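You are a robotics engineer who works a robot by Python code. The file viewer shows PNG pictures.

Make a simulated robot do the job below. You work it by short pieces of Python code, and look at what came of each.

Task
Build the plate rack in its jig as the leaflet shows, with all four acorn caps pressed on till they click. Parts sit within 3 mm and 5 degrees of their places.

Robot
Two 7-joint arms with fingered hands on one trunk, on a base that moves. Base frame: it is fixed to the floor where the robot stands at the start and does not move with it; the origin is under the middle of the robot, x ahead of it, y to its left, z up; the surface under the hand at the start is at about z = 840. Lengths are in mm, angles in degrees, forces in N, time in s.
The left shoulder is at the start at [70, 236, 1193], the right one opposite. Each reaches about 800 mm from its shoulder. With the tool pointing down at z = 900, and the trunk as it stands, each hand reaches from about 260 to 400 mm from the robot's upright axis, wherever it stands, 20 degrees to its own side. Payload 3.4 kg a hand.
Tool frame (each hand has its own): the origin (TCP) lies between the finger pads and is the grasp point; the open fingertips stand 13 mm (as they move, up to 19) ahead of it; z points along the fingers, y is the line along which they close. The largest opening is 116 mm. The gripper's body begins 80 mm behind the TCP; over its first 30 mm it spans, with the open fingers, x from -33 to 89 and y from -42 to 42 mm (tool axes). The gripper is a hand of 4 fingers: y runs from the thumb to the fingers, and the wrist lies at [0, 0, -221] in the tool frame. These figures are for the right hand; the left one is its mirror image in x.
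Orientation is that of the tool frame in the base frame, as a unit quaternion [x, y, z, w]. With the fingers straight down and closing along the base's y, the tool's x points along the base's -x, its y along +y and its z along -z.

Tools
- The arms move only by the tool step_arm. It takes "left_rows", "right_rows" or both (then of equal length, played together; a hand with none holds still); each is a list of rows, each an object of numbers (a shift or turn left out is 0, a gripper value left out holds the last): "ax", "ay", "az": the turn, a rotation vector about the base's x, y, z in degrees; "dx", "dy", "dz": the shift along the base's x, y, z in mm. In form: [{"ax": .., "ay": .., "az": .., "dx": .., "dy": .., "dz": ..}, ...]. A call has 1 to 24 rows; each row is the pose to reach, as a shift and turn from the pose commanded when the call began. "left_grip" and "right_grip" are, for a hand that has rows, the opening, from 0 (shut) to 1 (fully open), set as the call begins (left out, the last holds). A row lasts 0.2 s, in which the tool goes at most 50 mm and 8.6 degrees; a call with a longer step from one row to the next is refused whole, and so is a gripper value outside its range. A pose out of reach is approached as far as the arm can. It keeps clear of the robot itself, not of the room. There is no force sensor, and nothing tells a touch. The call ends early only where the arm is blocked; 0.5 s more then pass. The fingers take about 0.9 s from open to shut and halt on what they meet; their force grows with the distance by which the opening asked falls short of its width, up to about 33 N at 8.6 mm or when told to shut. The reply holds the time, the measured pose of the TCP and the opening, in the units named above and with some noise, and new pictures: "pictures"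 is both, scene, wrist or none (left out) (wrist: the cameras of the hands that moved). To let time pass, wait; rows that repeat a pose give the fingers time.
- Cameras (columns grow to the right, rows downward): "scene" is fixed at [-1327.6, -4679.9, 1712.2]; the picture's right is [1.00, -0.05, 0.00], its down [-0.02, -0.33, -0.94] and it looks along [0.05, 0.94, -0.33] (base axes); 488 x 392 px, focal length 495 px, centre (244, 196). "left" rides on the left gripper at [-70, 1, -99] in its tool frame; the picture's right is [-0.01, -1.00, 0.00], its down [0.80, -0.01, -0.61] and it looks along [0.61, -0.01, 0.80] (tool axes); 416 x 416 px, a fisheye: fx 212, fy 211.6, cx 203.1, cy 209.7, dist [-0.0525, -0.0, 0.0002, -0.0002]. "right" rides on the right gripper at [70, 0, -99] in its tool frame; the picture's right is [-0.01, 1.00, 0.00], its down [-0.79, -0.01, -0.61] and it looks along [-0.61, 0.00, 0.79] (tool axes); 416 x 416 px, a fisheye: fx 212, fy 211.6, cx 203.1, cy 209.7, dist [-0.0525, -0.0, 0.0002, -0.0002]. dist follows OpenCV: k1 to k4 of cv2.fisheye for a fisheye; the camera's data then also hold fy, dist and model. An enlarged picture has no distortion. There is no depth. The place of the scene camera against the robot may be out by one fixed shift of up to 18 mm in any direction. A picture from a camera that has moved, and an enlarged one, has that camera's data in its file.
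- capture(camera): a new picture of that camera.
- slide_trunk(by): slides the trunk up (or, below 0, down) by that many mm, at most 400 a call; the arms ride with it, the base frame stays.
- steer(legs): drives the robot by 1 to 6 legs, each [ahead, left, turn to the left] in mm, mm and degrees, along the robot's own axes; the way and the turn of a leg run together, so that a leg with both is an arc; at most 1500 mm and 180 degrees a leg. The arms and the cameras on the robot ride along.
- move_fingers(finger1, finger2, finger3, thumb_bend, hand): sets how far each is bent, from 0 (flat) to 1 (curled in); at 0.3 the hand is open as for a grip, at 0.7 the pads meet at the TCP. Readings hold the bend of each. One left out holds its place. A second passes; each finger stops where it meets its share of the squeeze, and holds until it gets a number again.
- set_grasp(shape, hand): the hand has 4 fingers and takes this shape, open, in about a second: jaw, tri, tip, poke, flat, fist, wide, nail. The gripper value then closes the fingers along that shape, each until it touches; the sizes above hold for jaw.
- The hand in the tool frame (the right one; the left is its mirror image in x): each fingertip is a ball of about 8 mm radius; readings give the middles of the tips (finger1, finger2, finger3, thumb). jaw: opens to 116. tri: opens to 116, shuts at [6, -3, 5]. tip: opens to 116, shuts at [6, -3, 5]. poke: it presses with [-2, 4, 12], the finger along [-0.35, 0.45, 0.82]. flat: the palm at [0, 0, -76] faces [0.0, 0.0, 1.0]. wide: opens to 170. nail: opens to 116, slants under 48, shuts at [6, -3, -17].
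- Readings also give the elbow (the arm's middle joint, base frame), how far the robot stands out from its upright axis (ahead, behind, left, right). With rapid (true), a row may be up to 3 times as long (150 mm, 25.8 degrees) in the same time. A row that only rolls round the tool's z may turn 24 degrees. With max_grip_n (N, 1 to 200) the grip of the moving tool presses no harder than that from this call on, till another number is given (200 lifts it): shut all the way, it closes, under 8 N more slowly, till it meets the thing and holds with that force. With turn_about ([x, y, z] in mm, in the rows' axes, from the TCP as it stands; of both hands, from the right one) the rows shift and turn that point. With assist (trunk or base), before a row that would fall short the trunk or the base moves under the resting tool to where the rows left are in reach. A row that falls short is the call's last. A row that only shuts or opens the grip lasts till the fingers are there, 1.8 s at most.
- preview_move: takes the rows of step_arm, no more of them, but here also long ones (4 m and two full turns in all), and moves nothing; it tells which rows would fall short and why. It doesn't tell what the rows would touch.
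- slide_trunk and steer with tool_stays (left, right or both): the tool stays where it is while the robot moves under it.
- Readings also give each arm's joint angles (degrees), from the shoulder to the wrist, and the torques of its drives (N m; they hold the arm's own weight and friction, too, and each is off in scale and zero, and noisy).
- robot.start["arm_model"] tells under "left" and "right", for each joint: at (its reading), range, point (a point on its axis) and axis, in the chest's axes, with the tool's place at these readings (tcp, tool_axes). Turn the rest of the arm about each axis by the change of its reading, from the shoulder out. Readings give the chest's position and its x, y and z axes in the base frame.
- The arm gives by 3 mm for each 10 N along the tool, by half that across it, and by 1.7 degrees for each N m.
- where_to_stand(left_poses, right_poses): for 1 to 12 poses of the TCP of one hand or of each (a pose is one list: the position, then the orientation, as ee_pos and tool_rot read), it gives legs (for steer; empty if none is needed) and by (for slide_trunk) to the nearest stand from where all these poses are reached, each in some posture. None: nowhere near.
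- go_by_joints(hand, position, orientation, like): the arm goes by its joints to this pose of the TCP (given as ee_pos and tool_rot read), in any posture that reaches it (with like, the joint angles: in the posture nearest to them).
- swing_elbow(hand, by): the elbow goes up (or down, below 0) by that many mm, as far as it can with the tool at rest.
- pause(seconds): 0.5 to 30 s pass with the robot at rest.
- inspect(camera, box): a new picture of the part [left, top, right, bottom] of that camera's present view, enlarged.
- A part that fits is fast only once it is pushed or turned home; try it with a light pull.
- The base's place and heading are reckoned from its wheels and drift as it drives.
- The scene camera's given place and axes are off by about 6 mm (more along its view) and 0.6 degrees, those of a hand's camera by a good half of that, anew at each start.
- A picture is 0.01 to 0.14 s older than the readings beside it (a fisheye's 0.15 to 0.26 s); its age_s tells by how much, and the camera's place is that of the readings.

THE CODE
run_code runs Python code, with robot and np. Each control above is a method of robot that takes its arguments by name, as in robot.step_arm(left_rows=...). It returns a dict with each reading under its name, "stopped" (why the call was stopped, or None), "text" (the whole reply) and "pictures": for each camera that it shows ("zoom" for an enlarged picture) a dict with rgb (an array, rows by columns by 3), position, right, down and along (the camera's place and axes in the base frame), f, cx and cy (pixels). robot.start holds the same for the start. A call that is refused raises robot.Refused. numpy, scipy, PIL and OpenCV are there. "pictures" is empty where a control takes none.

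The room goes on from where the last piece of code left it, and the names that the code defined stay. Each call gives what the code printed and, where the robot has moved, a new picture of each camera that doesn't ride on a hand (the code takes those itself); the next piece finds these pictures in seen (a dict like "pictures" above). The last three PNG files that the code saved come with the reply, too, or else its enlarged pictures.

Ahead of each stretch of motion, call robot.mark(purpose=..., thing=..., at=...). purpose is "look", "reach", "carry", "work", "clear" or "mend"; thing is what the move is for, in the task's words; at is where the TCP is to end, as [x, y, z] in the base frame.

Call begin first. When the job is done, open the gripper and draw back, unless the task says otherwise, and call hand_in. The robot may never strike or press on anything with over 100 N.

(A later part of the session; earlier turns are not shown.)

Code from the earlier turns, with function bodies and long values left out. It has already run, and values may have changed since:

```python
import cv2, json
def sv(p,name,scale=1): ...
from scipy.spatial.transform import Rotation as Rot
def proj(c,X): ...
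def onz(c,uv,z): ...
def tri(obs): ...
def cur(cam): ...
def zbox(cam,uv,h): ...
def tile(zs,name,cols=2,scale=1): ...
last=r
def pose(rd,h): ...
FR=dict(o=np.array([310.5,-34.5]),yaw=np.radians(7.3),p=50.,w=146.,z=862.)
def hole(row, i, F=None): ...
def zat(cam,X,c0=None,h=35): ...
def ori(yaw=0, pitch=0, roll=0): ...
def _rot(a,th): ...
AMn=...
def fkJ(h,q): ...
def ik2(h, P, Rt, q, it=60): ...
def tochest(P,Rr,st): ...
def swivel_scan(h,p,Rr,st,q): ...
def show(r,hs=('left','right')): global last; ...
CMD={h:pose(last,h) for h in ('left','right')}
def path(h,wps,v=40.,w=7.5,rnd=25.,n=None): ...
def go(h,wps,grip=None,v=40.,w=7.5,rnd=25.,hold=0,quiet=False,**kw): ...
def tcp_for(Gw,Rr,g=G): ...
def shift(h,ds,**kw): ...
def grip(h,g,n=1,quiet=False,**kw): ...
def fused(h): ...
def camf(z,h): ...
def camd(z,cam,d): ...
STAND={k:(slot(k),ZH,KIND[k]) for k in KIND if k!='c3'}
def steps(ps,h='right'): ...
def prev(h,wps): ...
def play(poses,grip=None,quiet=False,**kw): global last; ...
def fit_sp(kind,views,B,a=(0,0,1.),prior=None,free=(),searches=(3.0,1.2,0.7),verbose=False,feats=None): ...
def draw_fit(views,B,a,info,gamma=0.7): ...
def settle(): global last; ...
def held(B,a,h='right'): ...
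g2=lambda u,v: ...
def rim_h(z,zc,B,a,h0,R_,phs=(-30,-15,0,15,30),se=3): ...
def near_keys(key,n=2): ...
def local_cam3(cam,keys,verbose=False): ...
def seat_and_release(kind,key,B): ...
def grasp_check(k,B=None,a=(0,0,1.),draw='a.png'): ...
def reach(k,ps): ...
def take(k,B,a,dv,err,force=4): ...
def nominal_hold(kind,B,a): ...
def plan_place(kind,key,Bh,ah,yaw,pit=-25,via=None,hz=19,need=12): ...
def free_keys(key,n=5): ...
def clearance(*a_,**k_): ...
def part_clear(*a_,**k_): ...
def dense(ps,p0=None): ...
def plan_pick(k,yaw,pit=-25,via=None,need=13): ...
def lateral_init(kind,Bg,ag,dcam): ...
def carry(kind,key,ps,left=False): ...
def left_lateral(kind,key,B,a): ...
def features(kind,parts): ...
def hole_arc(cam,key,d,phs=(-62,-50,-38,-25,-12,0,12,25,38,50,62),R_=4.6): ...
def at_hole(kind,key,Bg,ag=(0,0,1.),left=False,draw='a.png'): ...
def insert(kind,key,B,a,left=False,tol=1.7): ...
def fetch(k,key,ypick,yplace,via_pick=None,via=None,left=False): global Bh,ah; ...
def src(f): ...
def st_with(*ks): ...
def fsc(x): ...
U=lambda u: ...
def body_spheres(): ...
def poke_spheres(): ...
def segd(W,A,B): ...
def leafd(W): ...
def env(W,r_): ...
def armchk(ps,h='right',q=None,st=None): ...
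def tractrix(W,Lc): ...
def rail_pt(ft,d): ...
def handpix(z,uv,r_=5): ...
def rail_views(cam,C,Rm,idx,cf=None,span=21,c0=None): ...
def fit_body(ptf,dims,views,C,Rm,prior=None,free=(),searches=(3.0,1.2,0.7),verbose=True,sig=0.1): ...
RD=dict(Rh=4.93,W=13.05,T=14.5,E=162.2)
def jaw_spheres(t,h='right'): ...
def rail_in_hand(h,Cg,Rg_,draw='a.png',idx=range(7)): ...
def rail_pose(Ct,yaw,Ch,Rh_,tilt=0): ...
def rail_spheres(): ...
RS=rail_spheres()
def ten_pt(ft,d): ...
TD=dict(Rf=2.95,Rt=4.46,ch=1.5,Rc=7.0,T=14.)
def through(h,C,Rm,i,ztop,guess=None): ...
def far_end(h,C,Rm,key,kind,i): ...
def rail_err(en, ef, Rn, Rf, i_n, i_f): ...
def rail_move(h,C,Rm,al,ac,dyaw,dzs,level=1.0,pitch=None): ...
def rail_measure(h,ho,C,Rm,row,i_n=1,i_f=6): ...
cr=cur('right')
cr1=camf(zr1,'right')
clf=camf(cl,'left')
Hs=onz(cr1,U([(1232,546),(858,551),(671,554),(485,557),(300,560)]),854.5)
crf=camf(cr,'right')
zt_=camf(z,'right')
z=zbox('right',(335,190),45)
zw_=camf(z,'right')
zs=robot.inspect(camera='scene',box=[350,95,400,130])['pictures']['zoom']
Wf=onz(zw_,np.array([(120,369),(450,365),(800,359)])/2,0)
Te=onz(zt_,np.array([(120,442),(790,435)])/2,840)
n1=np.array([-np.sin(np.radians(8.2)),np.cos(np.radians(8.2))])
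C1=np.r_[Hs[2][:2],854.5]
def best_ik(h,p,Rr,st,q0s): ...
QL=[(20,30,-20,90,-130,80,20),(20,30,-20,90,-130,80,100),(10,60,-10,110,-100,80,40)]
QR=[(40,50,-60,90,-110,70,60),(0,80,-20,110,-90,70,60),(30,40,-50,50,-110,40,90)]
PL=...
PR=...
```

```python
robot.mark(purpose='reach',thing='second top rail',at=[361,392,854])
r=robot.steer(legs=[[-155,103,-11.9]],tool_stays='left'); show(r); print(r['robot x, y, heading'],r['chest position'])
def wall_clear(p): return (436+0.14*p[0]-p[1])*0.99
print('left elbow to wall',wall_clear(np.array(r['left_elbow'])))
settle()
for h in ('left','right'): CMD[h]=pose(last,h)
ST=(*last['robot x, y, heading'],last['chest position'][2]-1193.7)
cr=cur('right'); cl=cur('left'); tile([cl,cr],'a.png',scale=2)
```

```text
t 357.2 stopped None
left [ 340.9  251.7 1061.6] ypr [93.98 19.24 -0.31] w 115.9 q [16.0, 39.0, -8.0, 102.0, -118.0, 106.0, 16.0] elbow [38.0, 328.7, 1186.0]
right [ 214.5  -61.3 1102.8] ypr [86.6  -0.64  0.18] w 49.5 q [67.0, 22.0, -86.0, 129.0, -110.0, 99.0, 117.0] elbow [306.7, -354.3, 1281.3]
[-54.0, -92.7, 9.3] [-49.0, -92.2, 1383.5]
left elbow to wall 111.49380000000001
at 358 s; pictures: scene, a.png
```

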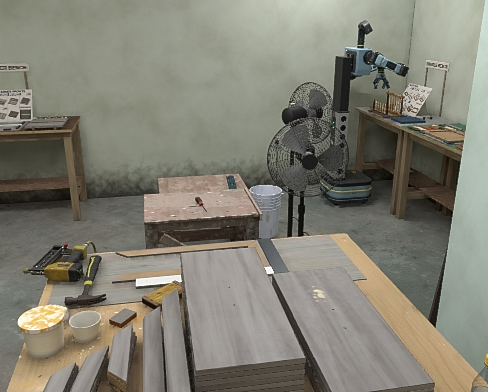

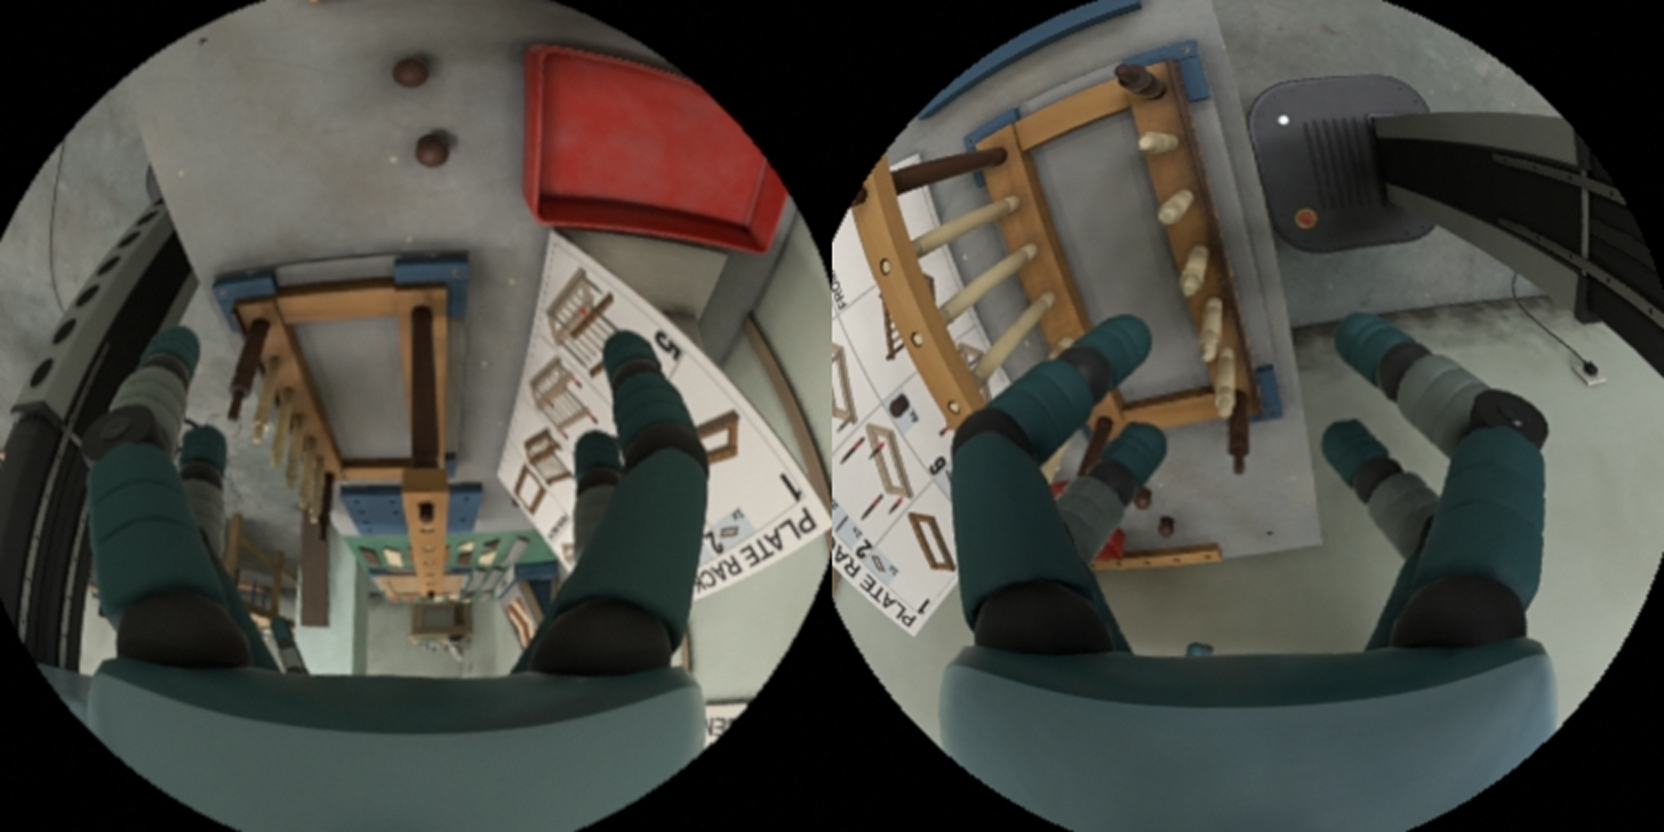

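```python
def tip_fit(h,X,post,c0=None,dp=None,rng_=8.,hw=16):
    z=zat(h,X,c0,hw); zc=camd(z,h,fused(h)[2] if dp is None else dp); D=dict(TD)
    if post: D.update(Rf=2.2,Rt=4.41,ch=2.6)
    lg=np.log(cv2.GaussianBlur(z['rgb'],(0,0),1.5).astype(np.float32)+25); gx=cv2.Sobel(lg,cv2.CV_32F,1,0,ksize=3); gy=cv2.Sobel(lg,cv2.CV_32F,0,1,ksize=3)
    F=[(t,ph) for t in 'ft' for ph in range(0,360,15)]; Pl=np.array([ten_pt(f,D)[0] for f in F]); Tl=np.array([ten_pt(f,D)[1] for f in F]); best=None
    for dx in np.arange(-rng_,rng_+.01,0.3):
        for dy in np.arange(-rng_,rng_+.01,0.3):
            T=X+[dx,dy,0]; uv=proj(zc,T+Pl); t2=proj(zc,T+Pl+0.1*Tl)-uv; t2/=np.linalg.norm(t2,axis=1,keepdims=True); ii=np.clip(np.round(uv).astype(int),0,z['rgb'].shape[0]-1)
            sc=np.sqrt(np.linalg.norm(gx[ii[:,1],ii[:,0]]*t2[:,1:2]-gy[ii[:,1],ii[:,0]]*t2[:,0:1],axis=1)).sum()
            if best is None or sc>best[0]: best=(sc,T)
    V=[(z,zc,F)]; T,_,info=fit_body(ten_pt,D,V,best[1],Rot.identity(),prior=lambda C_,R_:np.r_[(C_[2]-X[2])/0.05,R_.as_rotvec()*500],searches=(0.5,0.35),verbose=False,sig=0.08,free=('Rf','ch') if post else ())
    return T,info,draw_fit(V,None,None,info,gamma=0.55)[0]
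dp=fused('right')[2]; c0=cur('right'); ims=[]; TT={}
for i in range(7):
    post=i in (0,6); X=hole(0,i)+[-3,2,75+(26 if post else 14)+0.4]
    T,info,im=tip_fit('right',X,post,c0,dp); TT[i]=T; ims.append(im); print(i,T,(T-hole(0,i))[:2],info['inl'],info['n'],{k:round(float(v),2) for k,v in info['d'].items() if k in('Rf','ch')})
tile(ims,'a.png',cols=4)
```

```text
0 [ 267.94 -188.4   969.15] [1.42 1.19] 43 44 {'Rf': 2.59, 'ch': 2.08}
1 [ 261.58 -140.6   957.14] [1.26 1.32] 36 39 {'Rf': 2.95, 'ch': 1.5}
2 [254.65 -92.88 957.15] [0.53 1.39] 34 37 {'Rf': 2.95, 'ch': 1.5}
3 [247.28 -44.81 957.14] [-0.63  1.8 ] 35 37 {'Rf': 2.95, 'ch': 1.5}
4 [240.51   2.53 957.14] [-1.2   1.48] 28 35 {'Rf': 2.95, 'ch': 1.5}
5 [233.77  50.27 957.14] [-1.73  1.56] 31 38 {'Rf': 2.95, 'ch': 1.5}
6 [227.04  98.57 969.14] [-2.26  2.2 ] 40 45 {'Rf': 2.56, 'ch': 2.14}
at 358 s; pictures: a.png
```

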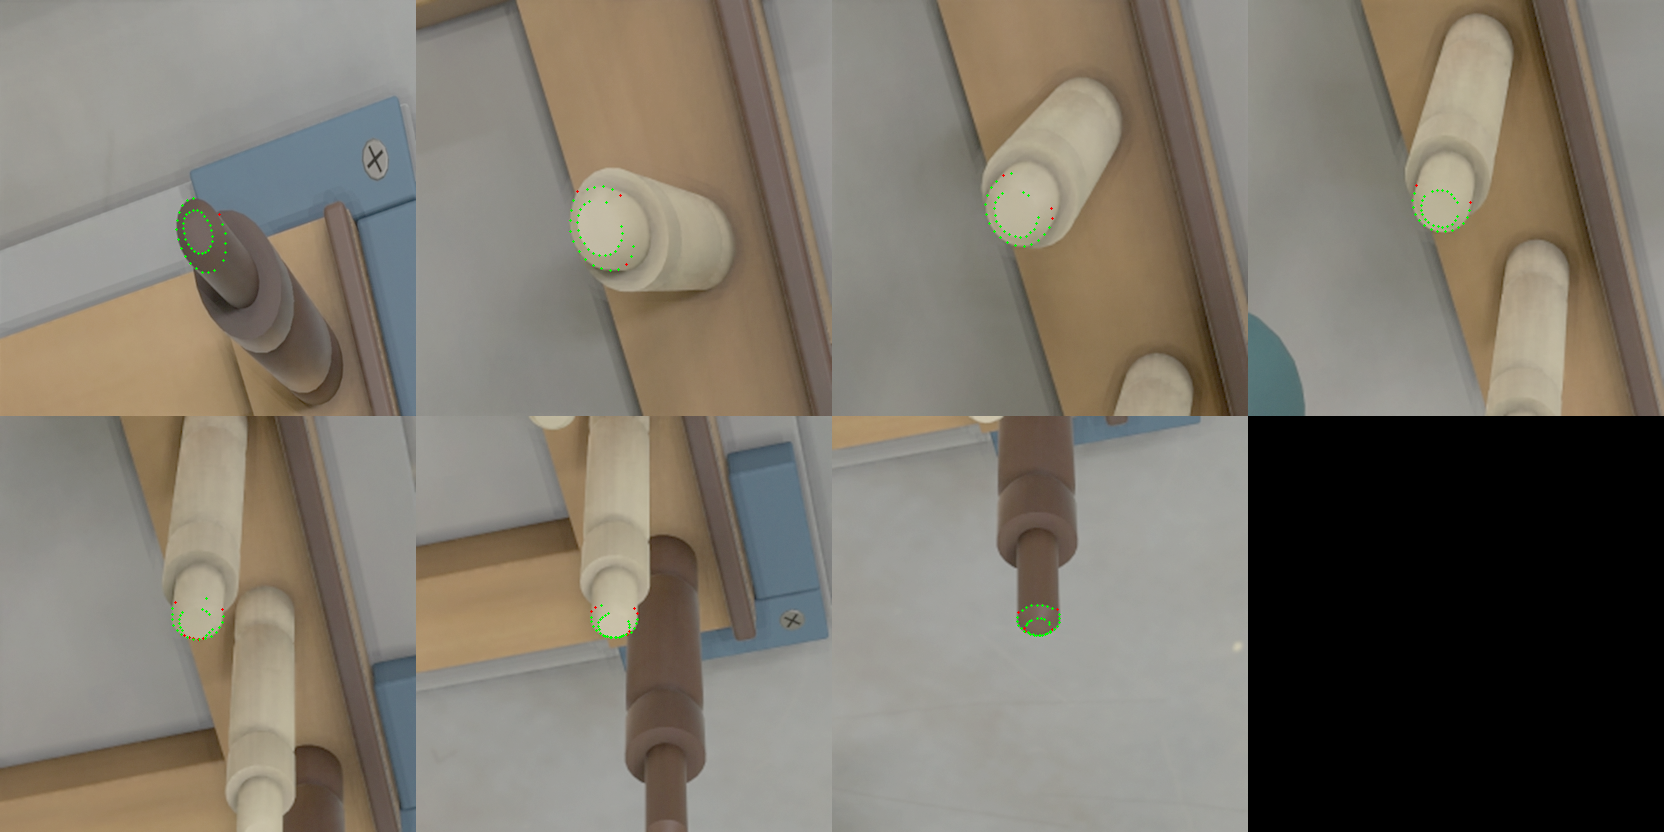

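```python
P7=np.array([TT[i] for i in range(7)]); A_=np.linalg.lstsq(np.c_[np.ones(7),np.arange(7)-3],P7[:,:2],rcond=None)[0]
FR0=dict(FR); FR['yaw']=np.arctan2(A_[1][1],A_[1][0])-np.pi/2; exv=np.array([np.cos(FR['yaw']),np.sin(FR['yaw']),0]); eyv=np.array([-exv[1],exv[0],0]); FR['o']=A_[0]+exv[:2]*FR['w']/2; ex,ey=exv[:2],eyv[:2]
print(FR,np.round([(TT[i]-hole(0,i))[:2] for i in range(7)],2).tolist()); YR=np.degrees(FR['yaw'])+90
for k in list(STAND): STAND[k]=(hole(*k)[:2],FR['z'],STAND[k][2])
R1=Rot.from_euler('z',188.2,degrees=True); V=rail_views('right',C1,R1,[6,5,4],span=24)
C1,R1,info=fit_body(rail_pt,RD,V,C1,R1,searches=(5,2,0.8),prior=lambda C,R_:np.r_[np.degrees(R_.apply([0,0,1])[:2])/0.1,(C[2]-854.7)/0.3]); tile(draw_fit(V,None,None,info),'a.png',cols=3)
y1=R1.as_euler('ZYX',degrees=True)[0]%360; Rg=ori(y1,0); Pg=C1+R1.apply([74,0,0]); Pg[2]=854.5
pl=path('left',[((350,315,995),ori(165,7)),(Pg+[0,-2,36],Rg)],v=36,w=7.5,rnd=40)
S_=jaw_spheres(40,'left'); print(len(pl),'hand to wall',min((wall_clear((p+Rr.apply(S_[:,:3])).T)-S_[:,3]).min() for p,Rr in pl))
A=armchk(pl+[(Pg,Rg)],'left'); print('elbow to wall',[round(wall_clear(a[3])) for a in A],np.round(A[-1][0]),prev('left',pl+[(Pg,Rg)])[:150])
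Pw=hole(0,0)-140*eyv+[0,0,101+19]; pr=path('right',[((262,-225,1075),ori(94,-10)),(Pw,ori(YR,-19))],n=len(pl),rnd=50)
print('right',min(clearance(*q,33) for q in dense(pr)),steps(pr),prev('right',pr)[:200],np.round(armchk(pr)[-1][0]))
```

```text
{'o': array([316.92, -35.07]), 'yaw': np.float64(0.1428389072164502), 'p': np.float64(48.06106633335174), 'w': np.float64(140.19989563547256), 'z': np.float64(867.7419786759826)} [[-0.12, -0.64], [0.35, -0.42], [0.27, -0.26], [-0.26, 0.23], [-0.19, 0.0], [-0.08, 0.18], [0.03, 0.9]]
fit [435.33 404.57 855.64] yaw,pitch,roll [-171.76   -0.     -0.06] 100 / 100 {} sd [0.12 0.35 0.22] [0.09 0.09 0.14]
15 hand to wall 27.716090053100345
elbow to wall [62, 48, 42, 38, 36, 35, 35, 35, 36, 39, 44, 54, 66, 77, 84, 106] [  47.   44.  -75.   49. -104.   58.   93.] every row is in reach
right (85.2, '(0, 0)') (np.float64(23.3), np.float64(1.7)) every row is in reach [ 48.  89. -88. 125. -96.  47.  32.]
at 358 s; pictures: scene, a.png
```

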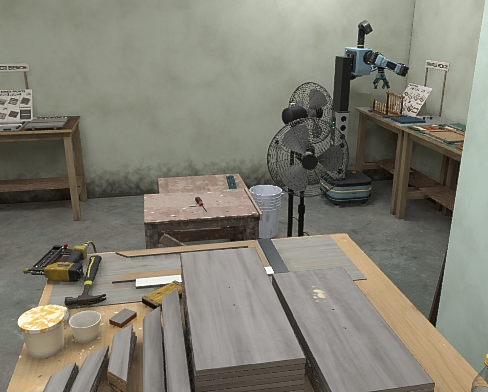

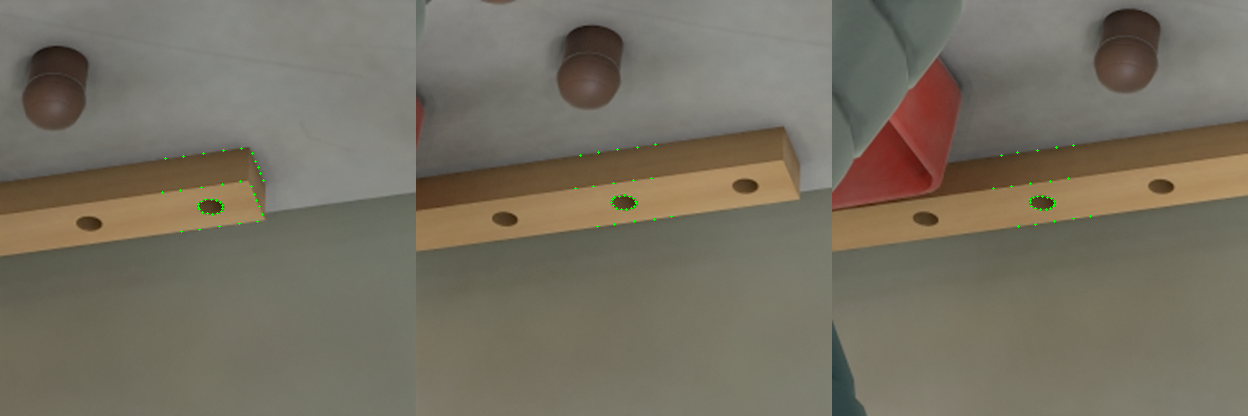

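```python
def minnorm(h,ps,q,st,wt=np.ones(7)):
    q=np.array(q,float); o=[]; Rz=_rot(np.array([0,0,1.]),np.radians(st[2]))
    for p,Rr in ps:
        Pc,Rt=tochest(p,Rr,st)
        for k in range(5):
            pp,R_,J,Pn=fkJ(h,q); E=Rt@R_.T; e=np.r_[Pc-pp,150*np.array([E[2,1]-E[1,2],E[0,2]-E[2,0],E[1,0]-E[0,1]])]; Wi=np.diag(1/wt); q=q+Wi@J.T@np.linalg.solve(J@Wi@J.T,e)
        o.append((q.copy(),Rz@Pn[3]+[st[0]+3,st[1]-2,1193.7+st[3]]))
    return o
ql=np.array(last['left_joint angles'])
for W in ([((345,262,930),ori(160,5)),(Pg+[0,-2,36],Rg)],[((350,315,995),ori(165,7)),(Pg+[0,-2,36],Rg)]):
    pl=path('left',W,v=36,w=7.5,rnd=40); M=minnorm('left',pl,ql,ST)
    print('min-norm',[round(wall_clear(m[1])) for m in M],np.round(M[-1][0]))
    print('worst   ',[round(min(wall_clear(s[2]) for s in swivel_scan('left',p,Rr,ST,m[0]))) for (p,Rr),m in zip(pl,M)])
sc=swivel_scan('left',*CMD['left'],ST,ql)
for s in sc[::2]: print(np.round(s[0]),round(s[1]),np.round(s[2]),round(wall_clear(s[2])))
```

```text
min-norm [112, 115, 119, 124, 129, 136, 143, 151, 159, 165, 166, 164, 163, 161, 161] [  23.   25.   -4.   60. -155.   84.   80.]
worst    [30, 31, 32, 34, 36, 39, 43, 48, 54, 58, 61, 64, 71, 77, 81]
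min-norm [111, 112, 113, 115, 118, 121, 125, 129, 134, 139, 144, 148, 154, 157, 159] [  23.   26.   -5.   60. -154.   84.   80.]
worst    [30, 28, 28, 27, 27, 28, 28, 30, 31, 34, 40, 50, 62, 74, 81]
[  17.   29.   -1.  101. -128.  113.   10.] 2 [  51.  297. 1162.] 144
[  17.   35.   -6.  101. -121.  108.   14.] 7 [  45.  320. 1177.] 121
[  18.   42.  -12.  101. -115.  103.   17.] 12 [  40.  341. 1195.] 99
[  21.   48.  -18.  101. -109.   98.   19.] 17 [  37.  360. 1215.] 81
[  24.   53.  -25.  101. -104.   93.   20.] 22 [  36.  375. 1235.] 65
[  29.   58.  -32.  101. -100.   88.   21.] 27 [  37.  387. 1255.] 54
[ 34.  62. -41. 101. -96.  84.  22.] 31 [  38.  396. 1274.] 45
[ 40.  64. -49. 101. -93.  80.  22.] 35 [  41.  402. 1290.] 39
[ 51.  67. -62. 101. -88.  76.  22.] 39 [  44.  408. 1311.] 34
[ 58.  68. -71. 101. -86.  73.  22.] 42 [  47.  410. 1324.] 32
[ 65.  69. -80. 101. -83.  71.  22.] 43 [  50.  412. 1335.] 31
[ 72.  69. -89. 101. -81.  68.  21.] 43 [  53.  413. 1346.] 30
[ 80.  69. -98. 101. -79.  66.  21.] 43 [  56.  413. 1357.] 30
[  87.   69. -106.  101.  -76.   64.   20.] 41 [  60.  413. 1369.] 31
[  94.   68. -115.  101.  -73.   61.   20.] 32 [  64.  412. 1380.] 33
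[ 101.   66. -124.  101.  -70.   58.   19.] 23 [  69.  410. 1393.] 35
[ 108.   64. -132.  101.  -66.   55.   17.] 15 [  75.  407. 1407.] 39
[ 114.   61. -140.  101.  -62.   52.   15.] 7 [  82.  402. 1422.] 45
at 358 s; pictures: none, as the robot has not moved
```

```python
robot.mark(purpose='reach',thing='second top rail',at=Pg.round().tolist())
pl=path('left',[((346,280,925),ori(168,3))],v=36,w=8)
pr=path('right',[((262,-225,1075),ori(94,-10)),(Pw,ori(YR,-19))],n=len(pl),rnd=50); print(len(pl),steps(pl,'left'),steps(pr))
r=play({'left':pl,'right':pr},{'left':0.33}); cw=wall_clear(np.array(r['left_elbow'])); print('elbow to wall',cw)
if cw>95 and not r['stopped']:
    r=go('left',[(Pg+[0,-2,36],Rg)],v=32); print('elbow to wall',wall_clear(np.array(r['left_elbow']))); settle()
    V=rail_views('left',C1,R1,range(7))
    C1,R1,info=fit_body(rail_pt,RD,V,C1,R1,searches=(4,1.5,0.7),prior=lambda C,R_:np.degrees(R_.apply([0,0,1])[:2])/0.3)
    tile(draw_fit(V,None,None,info)+[cur('left')],'a.png',cols=4)
    pf,Rr,_=fused('left'); print('tcp in rail frame',R1.inv().apply(pf-C1),'tool x',np.degrees(R1.inv().apply(Rr.apply([-1,0,0]))),'tool y',np.degrees(R1.inv().apply(Rr.apply([0,1,0]))))
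```

```text
12 (np.float64(13.6), np.float64(7.4)) (np.float64(30.2), np.float64(2.2))
t 361.3 stopped None
left [345.3 279.9 926. ] ypr [168.05   3.1   -0.09] w 37.0 q [11.0, 32.0, -17.0, 92.0, -146.0, 90.0, 84.0] elbow [26.6, 298.7, 1157.4]
right [ 287.1 -325.6  987.4] ypr [ 98.07 -19.    -0.12] w 49.5 q [50.0, 90.0, -89.0, 126.0, -98.0, 47.0, 34.0] elbow [120.7, -585.6, 1365.0]
  meas-cmd [-0.7 -0.1  1. ] [ 0.07 -0.12  0.06] tips [[-19.2, 27.1, 5.6], [19.4, 27.4, 4.8], [18.8, -27.0, 5.3], [-19.4, -26.9, 4.6]]
  meas-cmd [-0.89  0.74 -0.34] [ 0.01 -0.11 -0.15] tips [[18.9, 32.3, 4.0], [-19.0, 31.3, 4.1], [-18.8, -32.1, 3.9], [19.2, -32.7, 2.9]]
elbow to wall 139.61376
t 363.0 stopped None
left [362.9 392.5 889.9] ypr [-171.74   -0.26    0.44] w 37.0 q [24.0, 33.0, -16.0, 60.0, -143.0, 81.0, 85.0] elbow [75.0, 308.3, 1183.5]
  meas-cmd [ 0.81  0.54 -0.6 ] [-0.47  0.2   0.02] tips [[-19.2, 27.1, 5.6], [19.4, 27.4, 4.8], [18.8, -27.0, 5.3], [-19.4, -26.9, 4.6]]
elbow to wall 136.81799999999998
fit [435.09 403.33 855.14] yaw,pitch,roll [-171.86    0.      0.04] 185 / 185 {} sd [0.03 0.01 0.04] [0.22 0.02 0.01]
tcp in rail frame [73.63 -0.45 35.08] tool x [57.3   0.12  0.14] tool y [-0.12 57.29  0.3 ]
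at 364 s; pictures: scene, a.png
```

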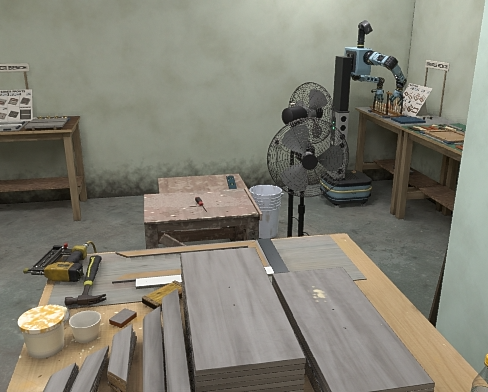

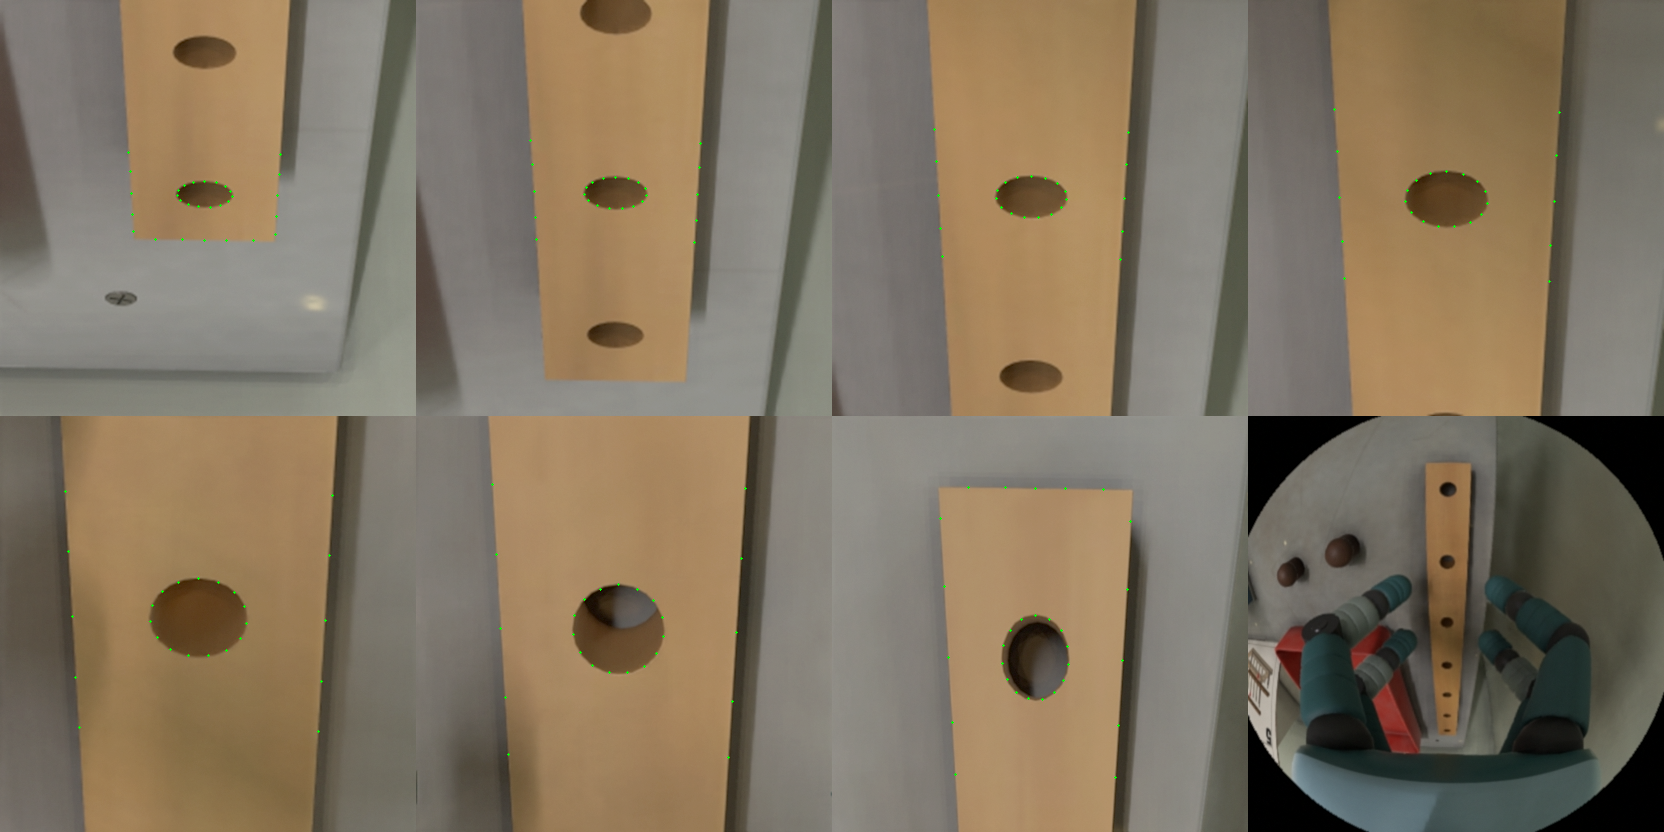

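```python
d=R1.apply([0.3,0.4,-35.3]); shift('left',[d*[1,1,0.5],d],v=14,quiet=True)
grip('left',0.0,n=3,max_grip_n=20)
c0=cur('left'); zcap=[zat('left',np.array(X),c0,28) for X in ((343,318,852.),(361,259,852.))]; ccap=[camf(z,'left') for z in zcap]; tile(zcap,'b.png',scale=2)
robot.mark(purpose='carry',thing='second top rail',at=(hole(0,3)+74*eyv+[0,0,89]).round().tolist())
r=shift('left',[[0,0,62]],v=18); settle(); print('elbow to wall',wall_clear(np.array(r['left_elbow'])))
C1,R1,Ch,Rh_=rail_in_hand('left',C1+[0,0,62],R1)
```

```text
t 366.0 stopped None
left [360.1 390.8 853.9] ypr [-171.85   -0.14    0.33] w 20.0 q [26.0, 30.0, -18.0, 51.0, -144.0, 75.0, 82.0] elbow [86.5, 299.3, 1177.1]
  meas-cmd [-1.76 -0.7  -1.3 ] [-0.35  0.09 -0.1 ] tips [[-19.7, 19.1, 4.9], [19.1, 19.2, 5.2], [19.0, -16.9, 3.5], [-19.2, -16.8, 4.1]]
t 367.5 stopped None
left [359.7 392.  917.5] ypr [-171.74   -0.24    0.1 ] w 20.0 q [23.0, 36.0, -16.0, 67.0, -141.0, 86.0, 88.0] elbow [67.6, 318.1, 1189.5]
  meas-cmd [-2.16  0.5   0.3 ] [-0.13  0.22  0.02] tips [[-19.7, 19.1, 4.9], [19.1, 19.2, 5.2], [19.0, -16.9, 3.5], [-19.2, -16.8, 4.1]]
elbow to wall 126.09035999999998
fit [433.7  403.82 918.42] yaw,pitch,roll [-171.03   -0.46   -1.33] 171 / 172 {} sd [0.03 0.01 0.03] [0.3  0.01 0.01]
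rail in tool [74.94 -0.6  -0.58] axis [ 0.71 -0.22] roll 1.4255569945859257
at 368 s; pictures: scene, b.png, a.png
```

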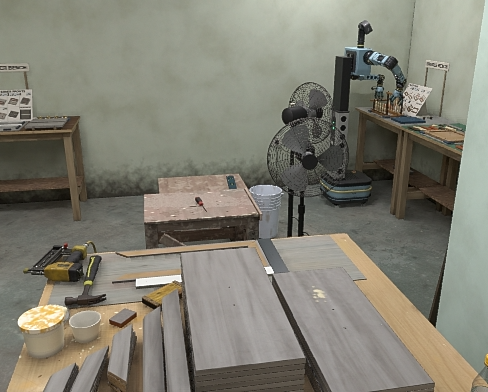

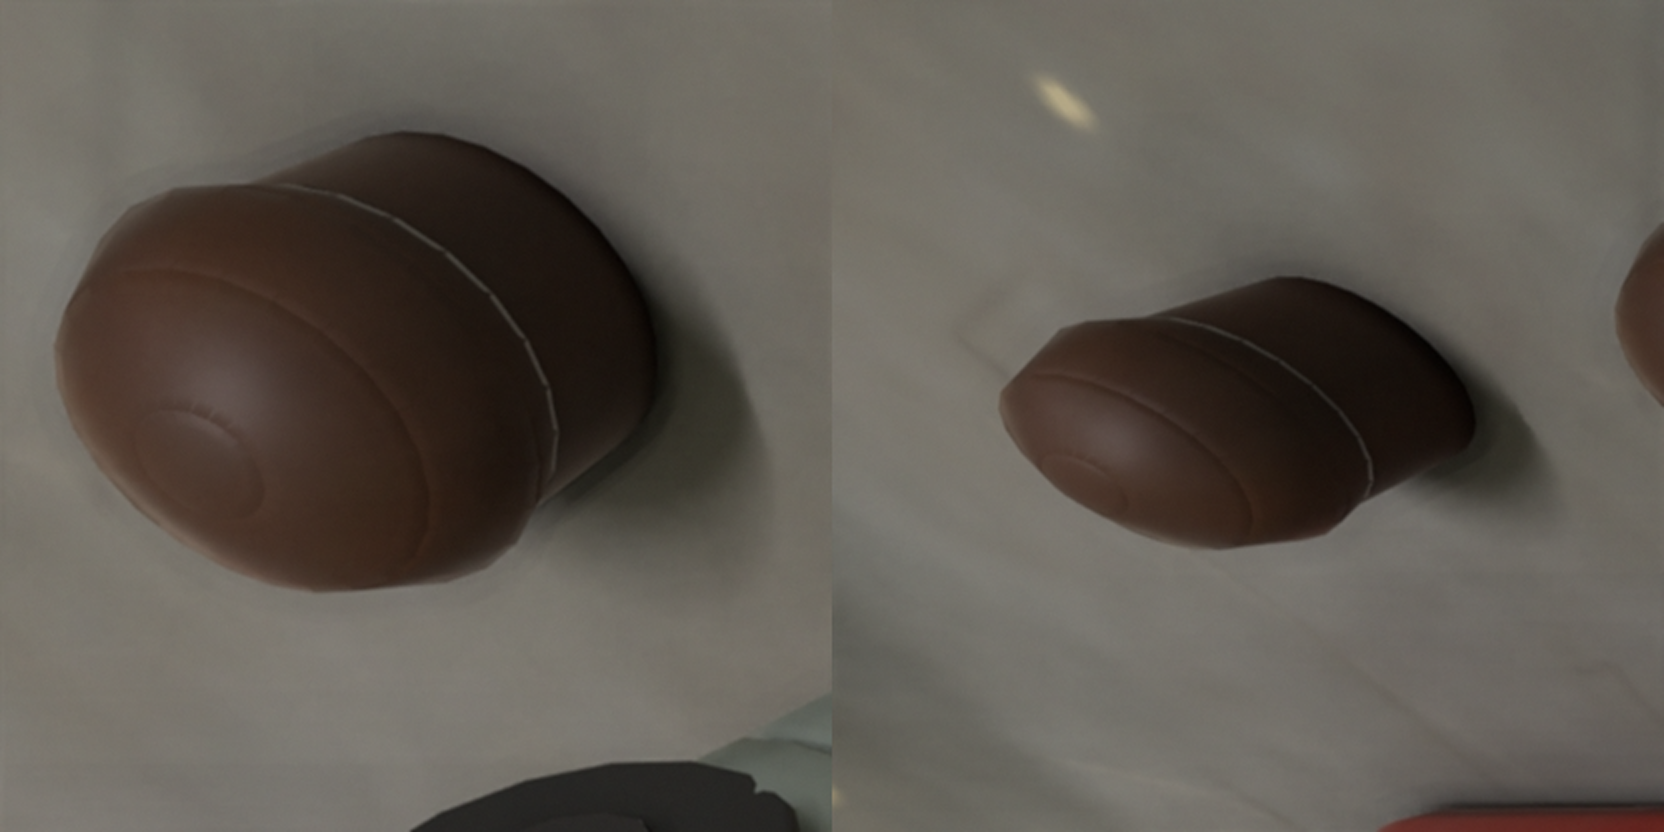

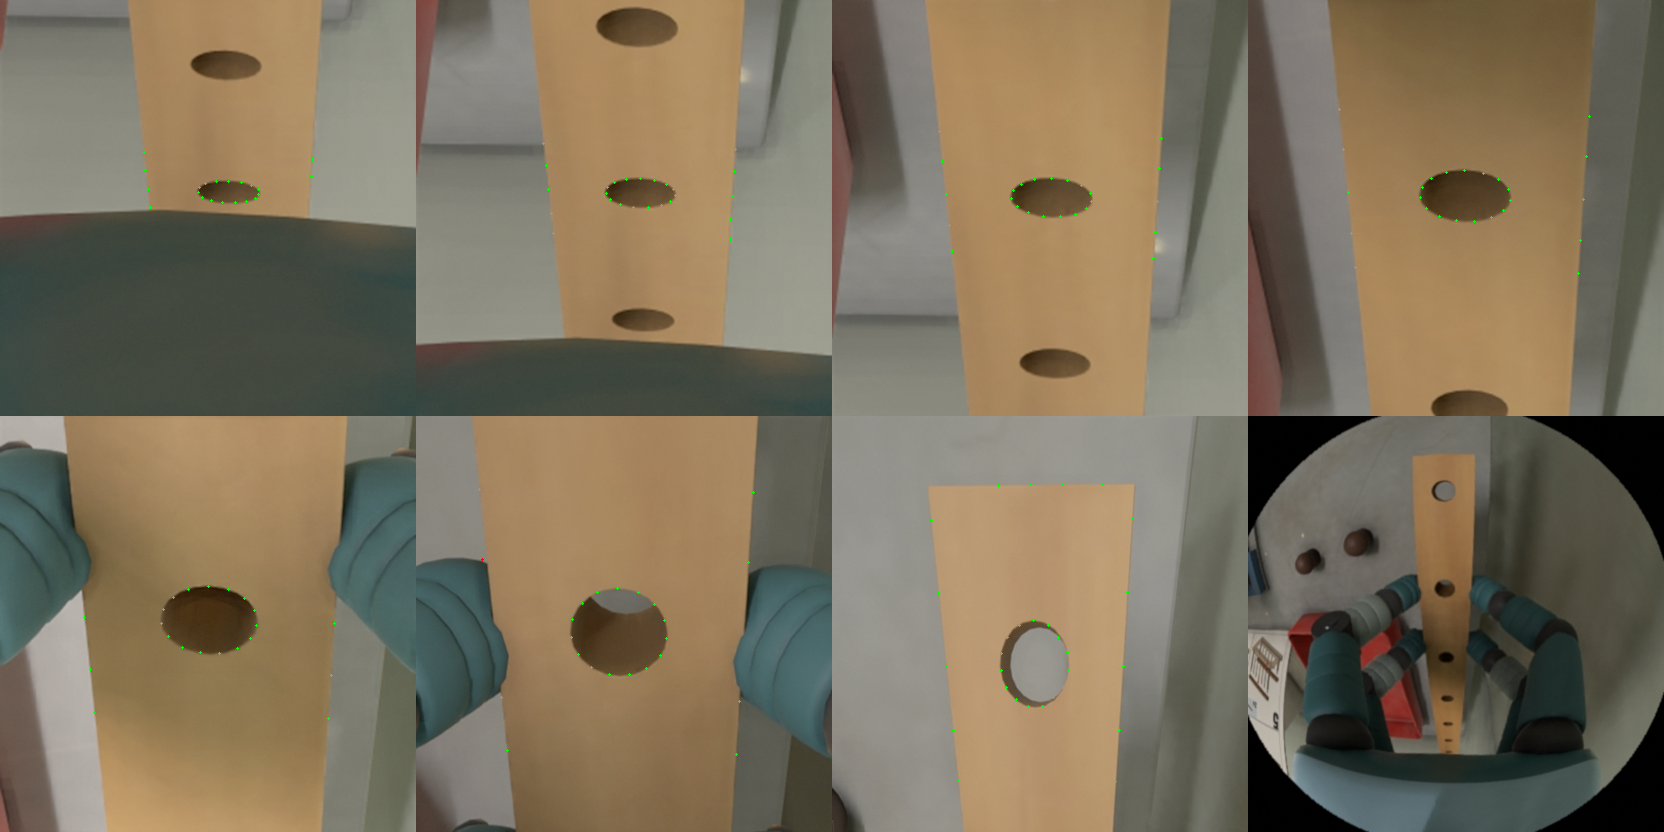

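```python
def ctrl_model(h,ps,q,st,m6=12,m5=14):
    q=np.array(q,float); o=[]; Rz=_rot(np.array([0,0,1.]),np.radians(st[2])); lo,hi=AMn[h]['rng'].T
    for p,Rr in ps:
        Pc,Rt=tochest(p,Rr,st)
        for k in range(40):
            pp,R_,J,Pn=fkJ(h,q); E=Rt@R_.T; e=np.r_[Pc-pp,150*np.array([E[2,1]-E[1,2],E[0,2]-E[2,0],E[1,0]-E[0,1]])]; Ji=np.linalg.pinv(J); g=np.zeros(7)
            if q[5]>hi[5]-m6: g[5]=-1
            if q[4]<lo[4]+m5: g[4]=1
            q=q+Ji@e+(np.eye(7)-Ji@J)@g*6
            if k>4 and not g.any(): break
        o.append((q.copy(),Rz@Pn[3]+[st[0]+3,st[1]-2,1193.7+st[3]]))
    return o
BACK=[True,False]
def boxd(W,C,ax,half):
    D=(W-C)@np.array(ax).T; return np.linalg.norm(np.maximum(np.abs(D)-half,0),axis=1)
def rack_d(W,front=False):
    ax=[exv,eyv,[0,0,1.]]; d=boxd(W,hole(1,3)+[0,0,82],ax,[13,162,82.5])
    d=np.minimum(d,boxd(W,hole(0,3)+[0,0,45],ax,[13 if front else 8,162 if front else 152,45]))
    for row,L in ((0,75),(1,150)):
        for i in (0,6): d=np.minimum(d,segd(W,hole(row,i),hole(row,i)+[0,0,L+22+(8 if (row,i) in CAPPED else 0)])-(12.5 if (row,i) in CAPPED else 4.6))
    return np.minimum(d,boxd(W,np.r_[FR['o'],850],ax,[110,185,18]))
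CAPPED=set()
def env2(W,r_,front=False):
    o={'wall':wall_clear(W.T)-r_,'leaf':leafd(W)-r_,'rack':rack_d(W,front)-r_,'tray':boxd(W,np.array([505,300,859.]),[exv,eyv,[0,0,1.]],[90,64,20])-r_}
    return {k:round(float(v.min()),1) for k,v in o.items()}
ql=np.array(last['left_joint angles']); SL=jaw_spheres(19,'left')
Ct=hole(0,3)+[0,0,101+14.5+12]; Pe,Re=rail_pose(Ct,YR,Ch,Rh_)
cands={'tilt':[((325,345,965),ori(178,14)),((280,275,1012),ori(140,27)),((248,190,1014),ori(106,17)),(Pe+[-4,28,14],Re),(Pe,Re)],
       'top':[((320,320,1000),ori(180,0)),((310,230,1085),ori(150,0)),((255,110,1085),ori(104,0)),(Pe+[0,0,30],Re),(Pe,Re)]}
for k,W in cands.items():
    ps=path('left',W,v=40,w=7.5,rnd=45); dn=dense(ps)
    E=[env2((p+Rr.apply(Ch))+(Rr*Rh_).apply(RS[:,:3]),RS[:,3]) for p,Rr in dn]; E2=[env2(p+Rr.apply(SL[:,:3]),SL[:,3]) for p,Rr in dn]; M=ctrl_model('left',ps,ql,ST)
    print(k,len(ps),steps(ps,'left'),'rail',{k:min(e[k] for e in E) for k in E[0]},'hand',{k:min(e[k] for e in E2) for k in E[0]}); print('  rack',[e['rack'] for e in E[::3]]); print('  elbow',[round(wall_clear(m[1])) for m in M],np.round(M[-1][0]),prev('left',ps)[:120])
```

```text
tilt 19 (np.float64(38.3), np.float64(7.2)) rail {'wall': 85.3, 'leaf': 50.6, 'rack': 10.2, 'tray': 44.2} hand {'wall': 42.6, 'leaf': 171.2, 'rack': 25.1, 'tray': 47.2}
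  rack [213.5, 202.7, 194.1, 170.9, 145.7, 117.1, 87.8, 62.9, 42.8, 22.7, 15.7, 28.5, 45.8, 51.4, 34.6, 24.9, 22.9, 15.3, 10.2]
  elbow [117, 102, 90, 82, 75, 70, 65, 62, 59, 54, 51, 50, 52, 62, 84, 116, 130, 147, 156] [  29.   31.  -65.  121. -138.  102.   71.] every row is in reach
top 19 (np.float64(37.6), np.float64(7.1)) rail {'wall': 88.1, 'leaf': 12.0, 'rack': 10.2, 'tray': 42.9} hand {'wall': 44.9, 'leaf': 168.8, 'rack': 25.1, 'tray': 48.1}
  rack [212.4, 200.4, 185.9, 160.3, 129.6, 97.4, 68.7, 47.9, 34.1, 25.1, 31.5, 36.1, 37.8, 56.7, 74.6, 64.1, 42.4, 21.8, 10.2]
  elbow [121, 112, 105, 102, 86, 74, 65, 62, 62, 64, 67, 71, 76, 84, 98, 119, 139, 143, 144] [  40.   34.  -75.  121. -131.   96.   77.] every row is in reach
at 368 s; pictures: scene
```

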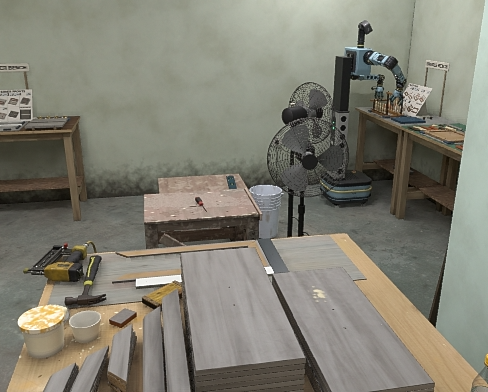

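```python
PL={'row':((234,28,995),ori(98,0)),'capL':((346,338,855),ori(110,15)),'post16':((362,100,1045),ori(98,12)),'post06':((226,80,990),ori(98,12)),'post00':((264,-171,985),ori(98,12))}
PR={'watch':CMD['right'],'capa':((590,-290,858),ori(45,-25)),'post10':((415,-160,1055),ori(55,-25)),'post00':((275,-178,980),ori(55,-25)),'post00b':((268,-170,980),ori(98,-12))}
for st in [ST,(-43,-162,9.3,189.8),(-54,-165,9.3,189.8)]:
    o=[]
    for h,PP,Q in (('left',PL,QL),('right',PR,QR)):
        for k,(p,Rr) in PP.items():
            b=best_ik(h,p,Rr,st,Q); o.append('%s %.0f/%.0f(j%d)'%(k,b[1],b[2],b[3]))
    print(np.round(st),' '.join(o))
st2=(-54,-165,9.3,189.8); sv_=CMD['left']; CMD['left']=(sv_[0]+[0,-72,0],sv_[1])
W=[((300,295,1005),ori(176,0)),((292,240,1085),ori(146,0)),((250,115,1085),ori(104,0)),(Pe+[0,0,30],Re),(Pe,Re)]
ps=path('left',W,v=40,w=7.5,rnd=45); dn=dense(ps)
E=[env2((p+Rr.apply(Ch))+(Rr*Rh_).apply(RS[:,:3]),RS[:,3]) for p,Rr in dn]; E2=[env2(p+Rr.apply(SL[:,:3]),SL[:,3]) for p,Rr in dn]; M=ctrl_model('left',ps,ql,st2)
print(len(ps),steps(ps,'left'),'rail',{k:min(e[k] for e in E) for k in E[0]},'hand',{k:min(e[k] for e in E2) for k in E[0]}); print('  rack',[e['rack'] for e in E[::3]]); print('  elbow',[round(wall_clear(m[1])) for m in M],np.round(M[-1][0]))
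print('  worst',[round(min(wall_clear(s[2]) for s in swivel_scan('left',p,Rr,st2,m[0]))) for (p,Rr),m in zip(ps,M)])
CMD['left']=sv_
```

```text
[-54. -93.   9. 190.] row 0/22(j4) capL 0/58(j6) post16 0/39(j4) post06 0/15(j4) post00 0/25(j2) watch 0/19(j4) capa 0/26(j4) post10 0/25(j4) post00 0/8(j4) post00b 0/16(j4)
[ -43. -162.    9.  190.] row 0/15(j4) capL 0/42(j4) post16 0/38(j4) post06 0/13(j4) post00 0/36(j4) watch 0/15(j4) capa 0/36(j4) post10 0/28(j4) post00 0/8(j5) post00b 0/21(j4)
[ -54. -165.    9.  190.] row 0/17(j4) capL 0/36(j4) post16 0/41(j4) post06 0/16(j4) post00 0/37(j4) watch 0/17(j4) capa 0/27(j4) post10 0/31(j4) post00 0/10(j5) post00b 0/23(j4)
18 (np.float64(37.6), np.float64(7.3)) rail {'wall': 148.9, 'leaf': 21.5, 'rack': 10.2, 'tray': 35.6} hand {'wall': 108.8, 'leaf': 134.1, 'rack': 25.1, 'tray': 53.7}
  rack [151.3, 155.3, 144.5, 124.5, 98.0, 71.3, 50.6, 37.5, 24.5, 29.7, 36.1, 39.3, 60.4, 77.7, 64.0, 42.8, 22.0, 10.2]
  elbow [189, 172, 158, 148, 143, 132, 122, 115, 116, 115, 116, 119, 124, 133, 151, 170, 174, 175] [  24.   44.  -56.  125. -134.   98.   62.]
  worst [129, 111, 97, 91, 88, 87, 87, 87, 87, 89, 91, 94, 99, 109, 125, 144, 151, 153]
at 368 s; pictures: none, as the robot has not moved
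```

```python
r=robot.steer(legs=[[-10,-72,0]],tool_stays='right'); show(r); print(r['robot x, y, heading'],r['chest position'],'elbow',wall_clear(np.array(r['left_elbow']))); settle()
for h in ('left','right'): CMD[h]=pose(last,h)
ST=(*last['robot x, y, heading'],last['chest position'][2]-1193.7)
pf,Rr,_=fused('left'); C1,R1,Ch,Rh_=rail_in_hand('left',pf+Rr.apply(Ch),Rr*Rh_,draw=None)
dp=fused('right')[2]; c0=cur('right'); ims=[]
H=hole(0,0); zb=zat('right',H+[0,0,10],c0,24); zt=zat('right',H+[0,0,85],c0,24); V=[(zt,camd(zt,'right',dp),('top','shoulder')),(zb,camd(zb,'right',dp),('low',))]
B,a,info=fit_sp('SP',V,H,prior=lambda B,a:[(B[2]-H[2])/0.7,a[0]/0.006,a[1]/0.006],searches=(6,3,1.2,0.7),verbose=True); print('offset of post (0,0)',B-H)
tile(draw_fit(V,B,a,info)+[c0,cur('left')],'a.png',cols=4)
```

```text
t 370.3 stopped None
left [361.8 323.8 917.1] ypr [-171.74   -0.13    0.22] w 20.4 q [23.0, 36.0, -16.0, 67.0, -141.0, 86.0, 88.0] elbow [68.0, 248.7, 1185.6]
right [ 285.7 -319.9  988. ] ypr [ 98.07 -18.84  -0.11] w 49.5 q [49.0, 78.0, -88.0, 129.0, -110.0, 52.0, 52.0] elbow [162.9, -636.0, 1329.6]
[-49.2, -164.3, 9.5] [-47.5, -163.6, 1383.0] elbow 194.8518
fit [435.36 334.6  917.88] yaw,pitch,roll [-170.98   -0.56   -1.1 ] 171 / 172 {} sd [0.03 0.01 0.03] [0.3  0.01 0.01]
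rail in tool [74.72 -1.11 -0.21] axis [ 0.76 -0.44] roll 1.1939344241026768
fit [ 266.8  -186.57  868.92] tilt [-0.05 -0.04] 44 / 44 {'Rb': 8.83} sd [0.06 0.25 0.21 0.08 0.28]
offset of post (0,0) [-1.26  1.19  1.17]
at 371 s; pictures: scene, a.png
```

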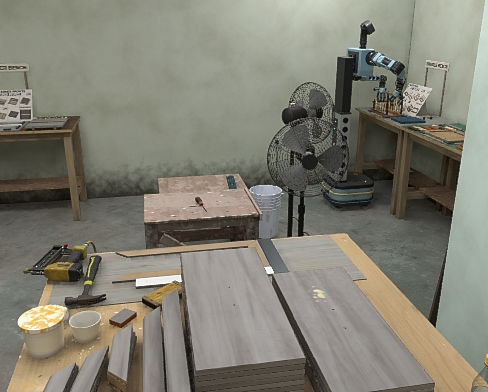

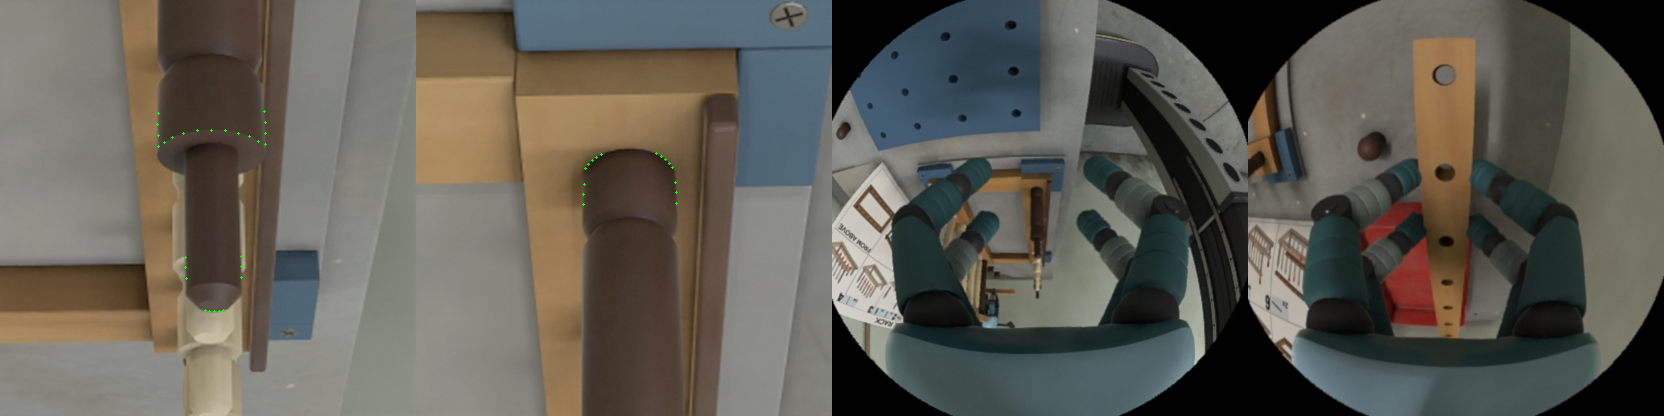

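```python
Ct=hole(0,3)+[-0.8,0.8,101+14.5+15]; Pe,Re=rail_pose(Ct,YR,Ch,Rh_)
W=[((296,298,1005),ori(176,0)),((288,242,1088),ori(146,0)),((250,115,1088),ori(104,0)),(Pe+[0,0,30],Re),(Pe,Re)]
ps=path('left',W,v=40,w=7.5,rnd=45); dn=dense(ps)
E=[env2((p+Rr.apply(Ch))+(Rr*Rh_).apply(RS[:,:3]),RS[:,3]) for p,Rr in dn]; m={k:min(e[k] for e in E) for k in E[0]}; pv=prev('left',ps); print(len(ps),steps(ps,'left'),m,pv[:100])
assert m['leaf']>20 and m['rack']>11 and pv.startswith('every')
robot.mark(purpose='carry',thing='second top rail',at=(Pe-[0,0,41]).round().tolist())
r=play({'left':ps}); settle(); print('elbow',wall_clear(np.array(r['left_elbow'])))
pf,Rr,_=fused('left'); C1,R1,Ch,Rh_=rail_in_hand('left',pf+Rr.apply(Ch),Rr*Rh_,draw='b.png')
TDS=dict(TD); TDP=dict(Rf=2.57,Rt=4.41,ch=2.1,Rc=8.83,T=26.); TD=TDP
en,Tn,im1=through('left',C1,R1,6,FR['z']+101+0.6)
ef,Cl,Rl,ims=far_end('right',C1,R1,(0,0),'SP',0); tile([im1]+ims,'a.png',cols=2,scale=1.5)
al,ac,dy,gap=rail_err(en,ef,R1,Rl,6,0)
```

```text
18 (np.float64(37.6), np.float64(7.3)) {'wall': 145.4, 'leaf': 25.1, 'rack': 12.9, 'tray': 34.2} every row is in reach
t 374.9 stopped None
left [235.4  28.8 997.8] ypr [97.38  0.33  1.24] w 20.6 q [22.0, 44.0, -55.0, 127.0, -135.0, 99.0, 62.0] elbow [46.2, 264.4, 1192.5]
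  meas-cmd [-0.56 -0.89  0.34] [ 0.12  0.06 -0.05] tips [[-18.8, 17.9, 3.8], [18.8, 18.2, 4.0], [19.0, -16.9, 3.5], [-19.2, -16.8, 4.1]]
elbow 176.28732000000005
fit [247.2  -45.45 997.89] yaw,pitch,roll [98.12 -0.6   0.7 ] 153 / 158 {} sd [0.02 0.03 0.03] [0.31 0.01 0.01]
rail in tool [75.06 -1.6   0.21] axis [ 0.75 -0.91] roll 0.5296486654166568
tenon 6 in rail frame (along, across, up) [  1.16  -1.4  -29.62] 56 / 58
fit [246.13 -44.35 998.27] yaw,pitch,roll [97.99 -0.72  0.72] 79 / 83 {} sd [0.09 0.37 0.07] [0.23 0.03 0.03]
fit [ 267.11 -186.25  867.83] tilt [-0.01  0.09] 52 / 54 {'Rb': 8.83} sd [0.07 0.35 0.29 0.07 0.25]
post top in rail frame (along, across, up) [  0.56  -1.41 -27.61]
near [  1.32  -1.21 -15.13] far [  0.72  -1.25 -13.12] -> along 1.32 across -1.23 yaw 0.01 deg; at the posts -1.25 -1.21
at 375 s; pictures: scene, b.png, a.png
```

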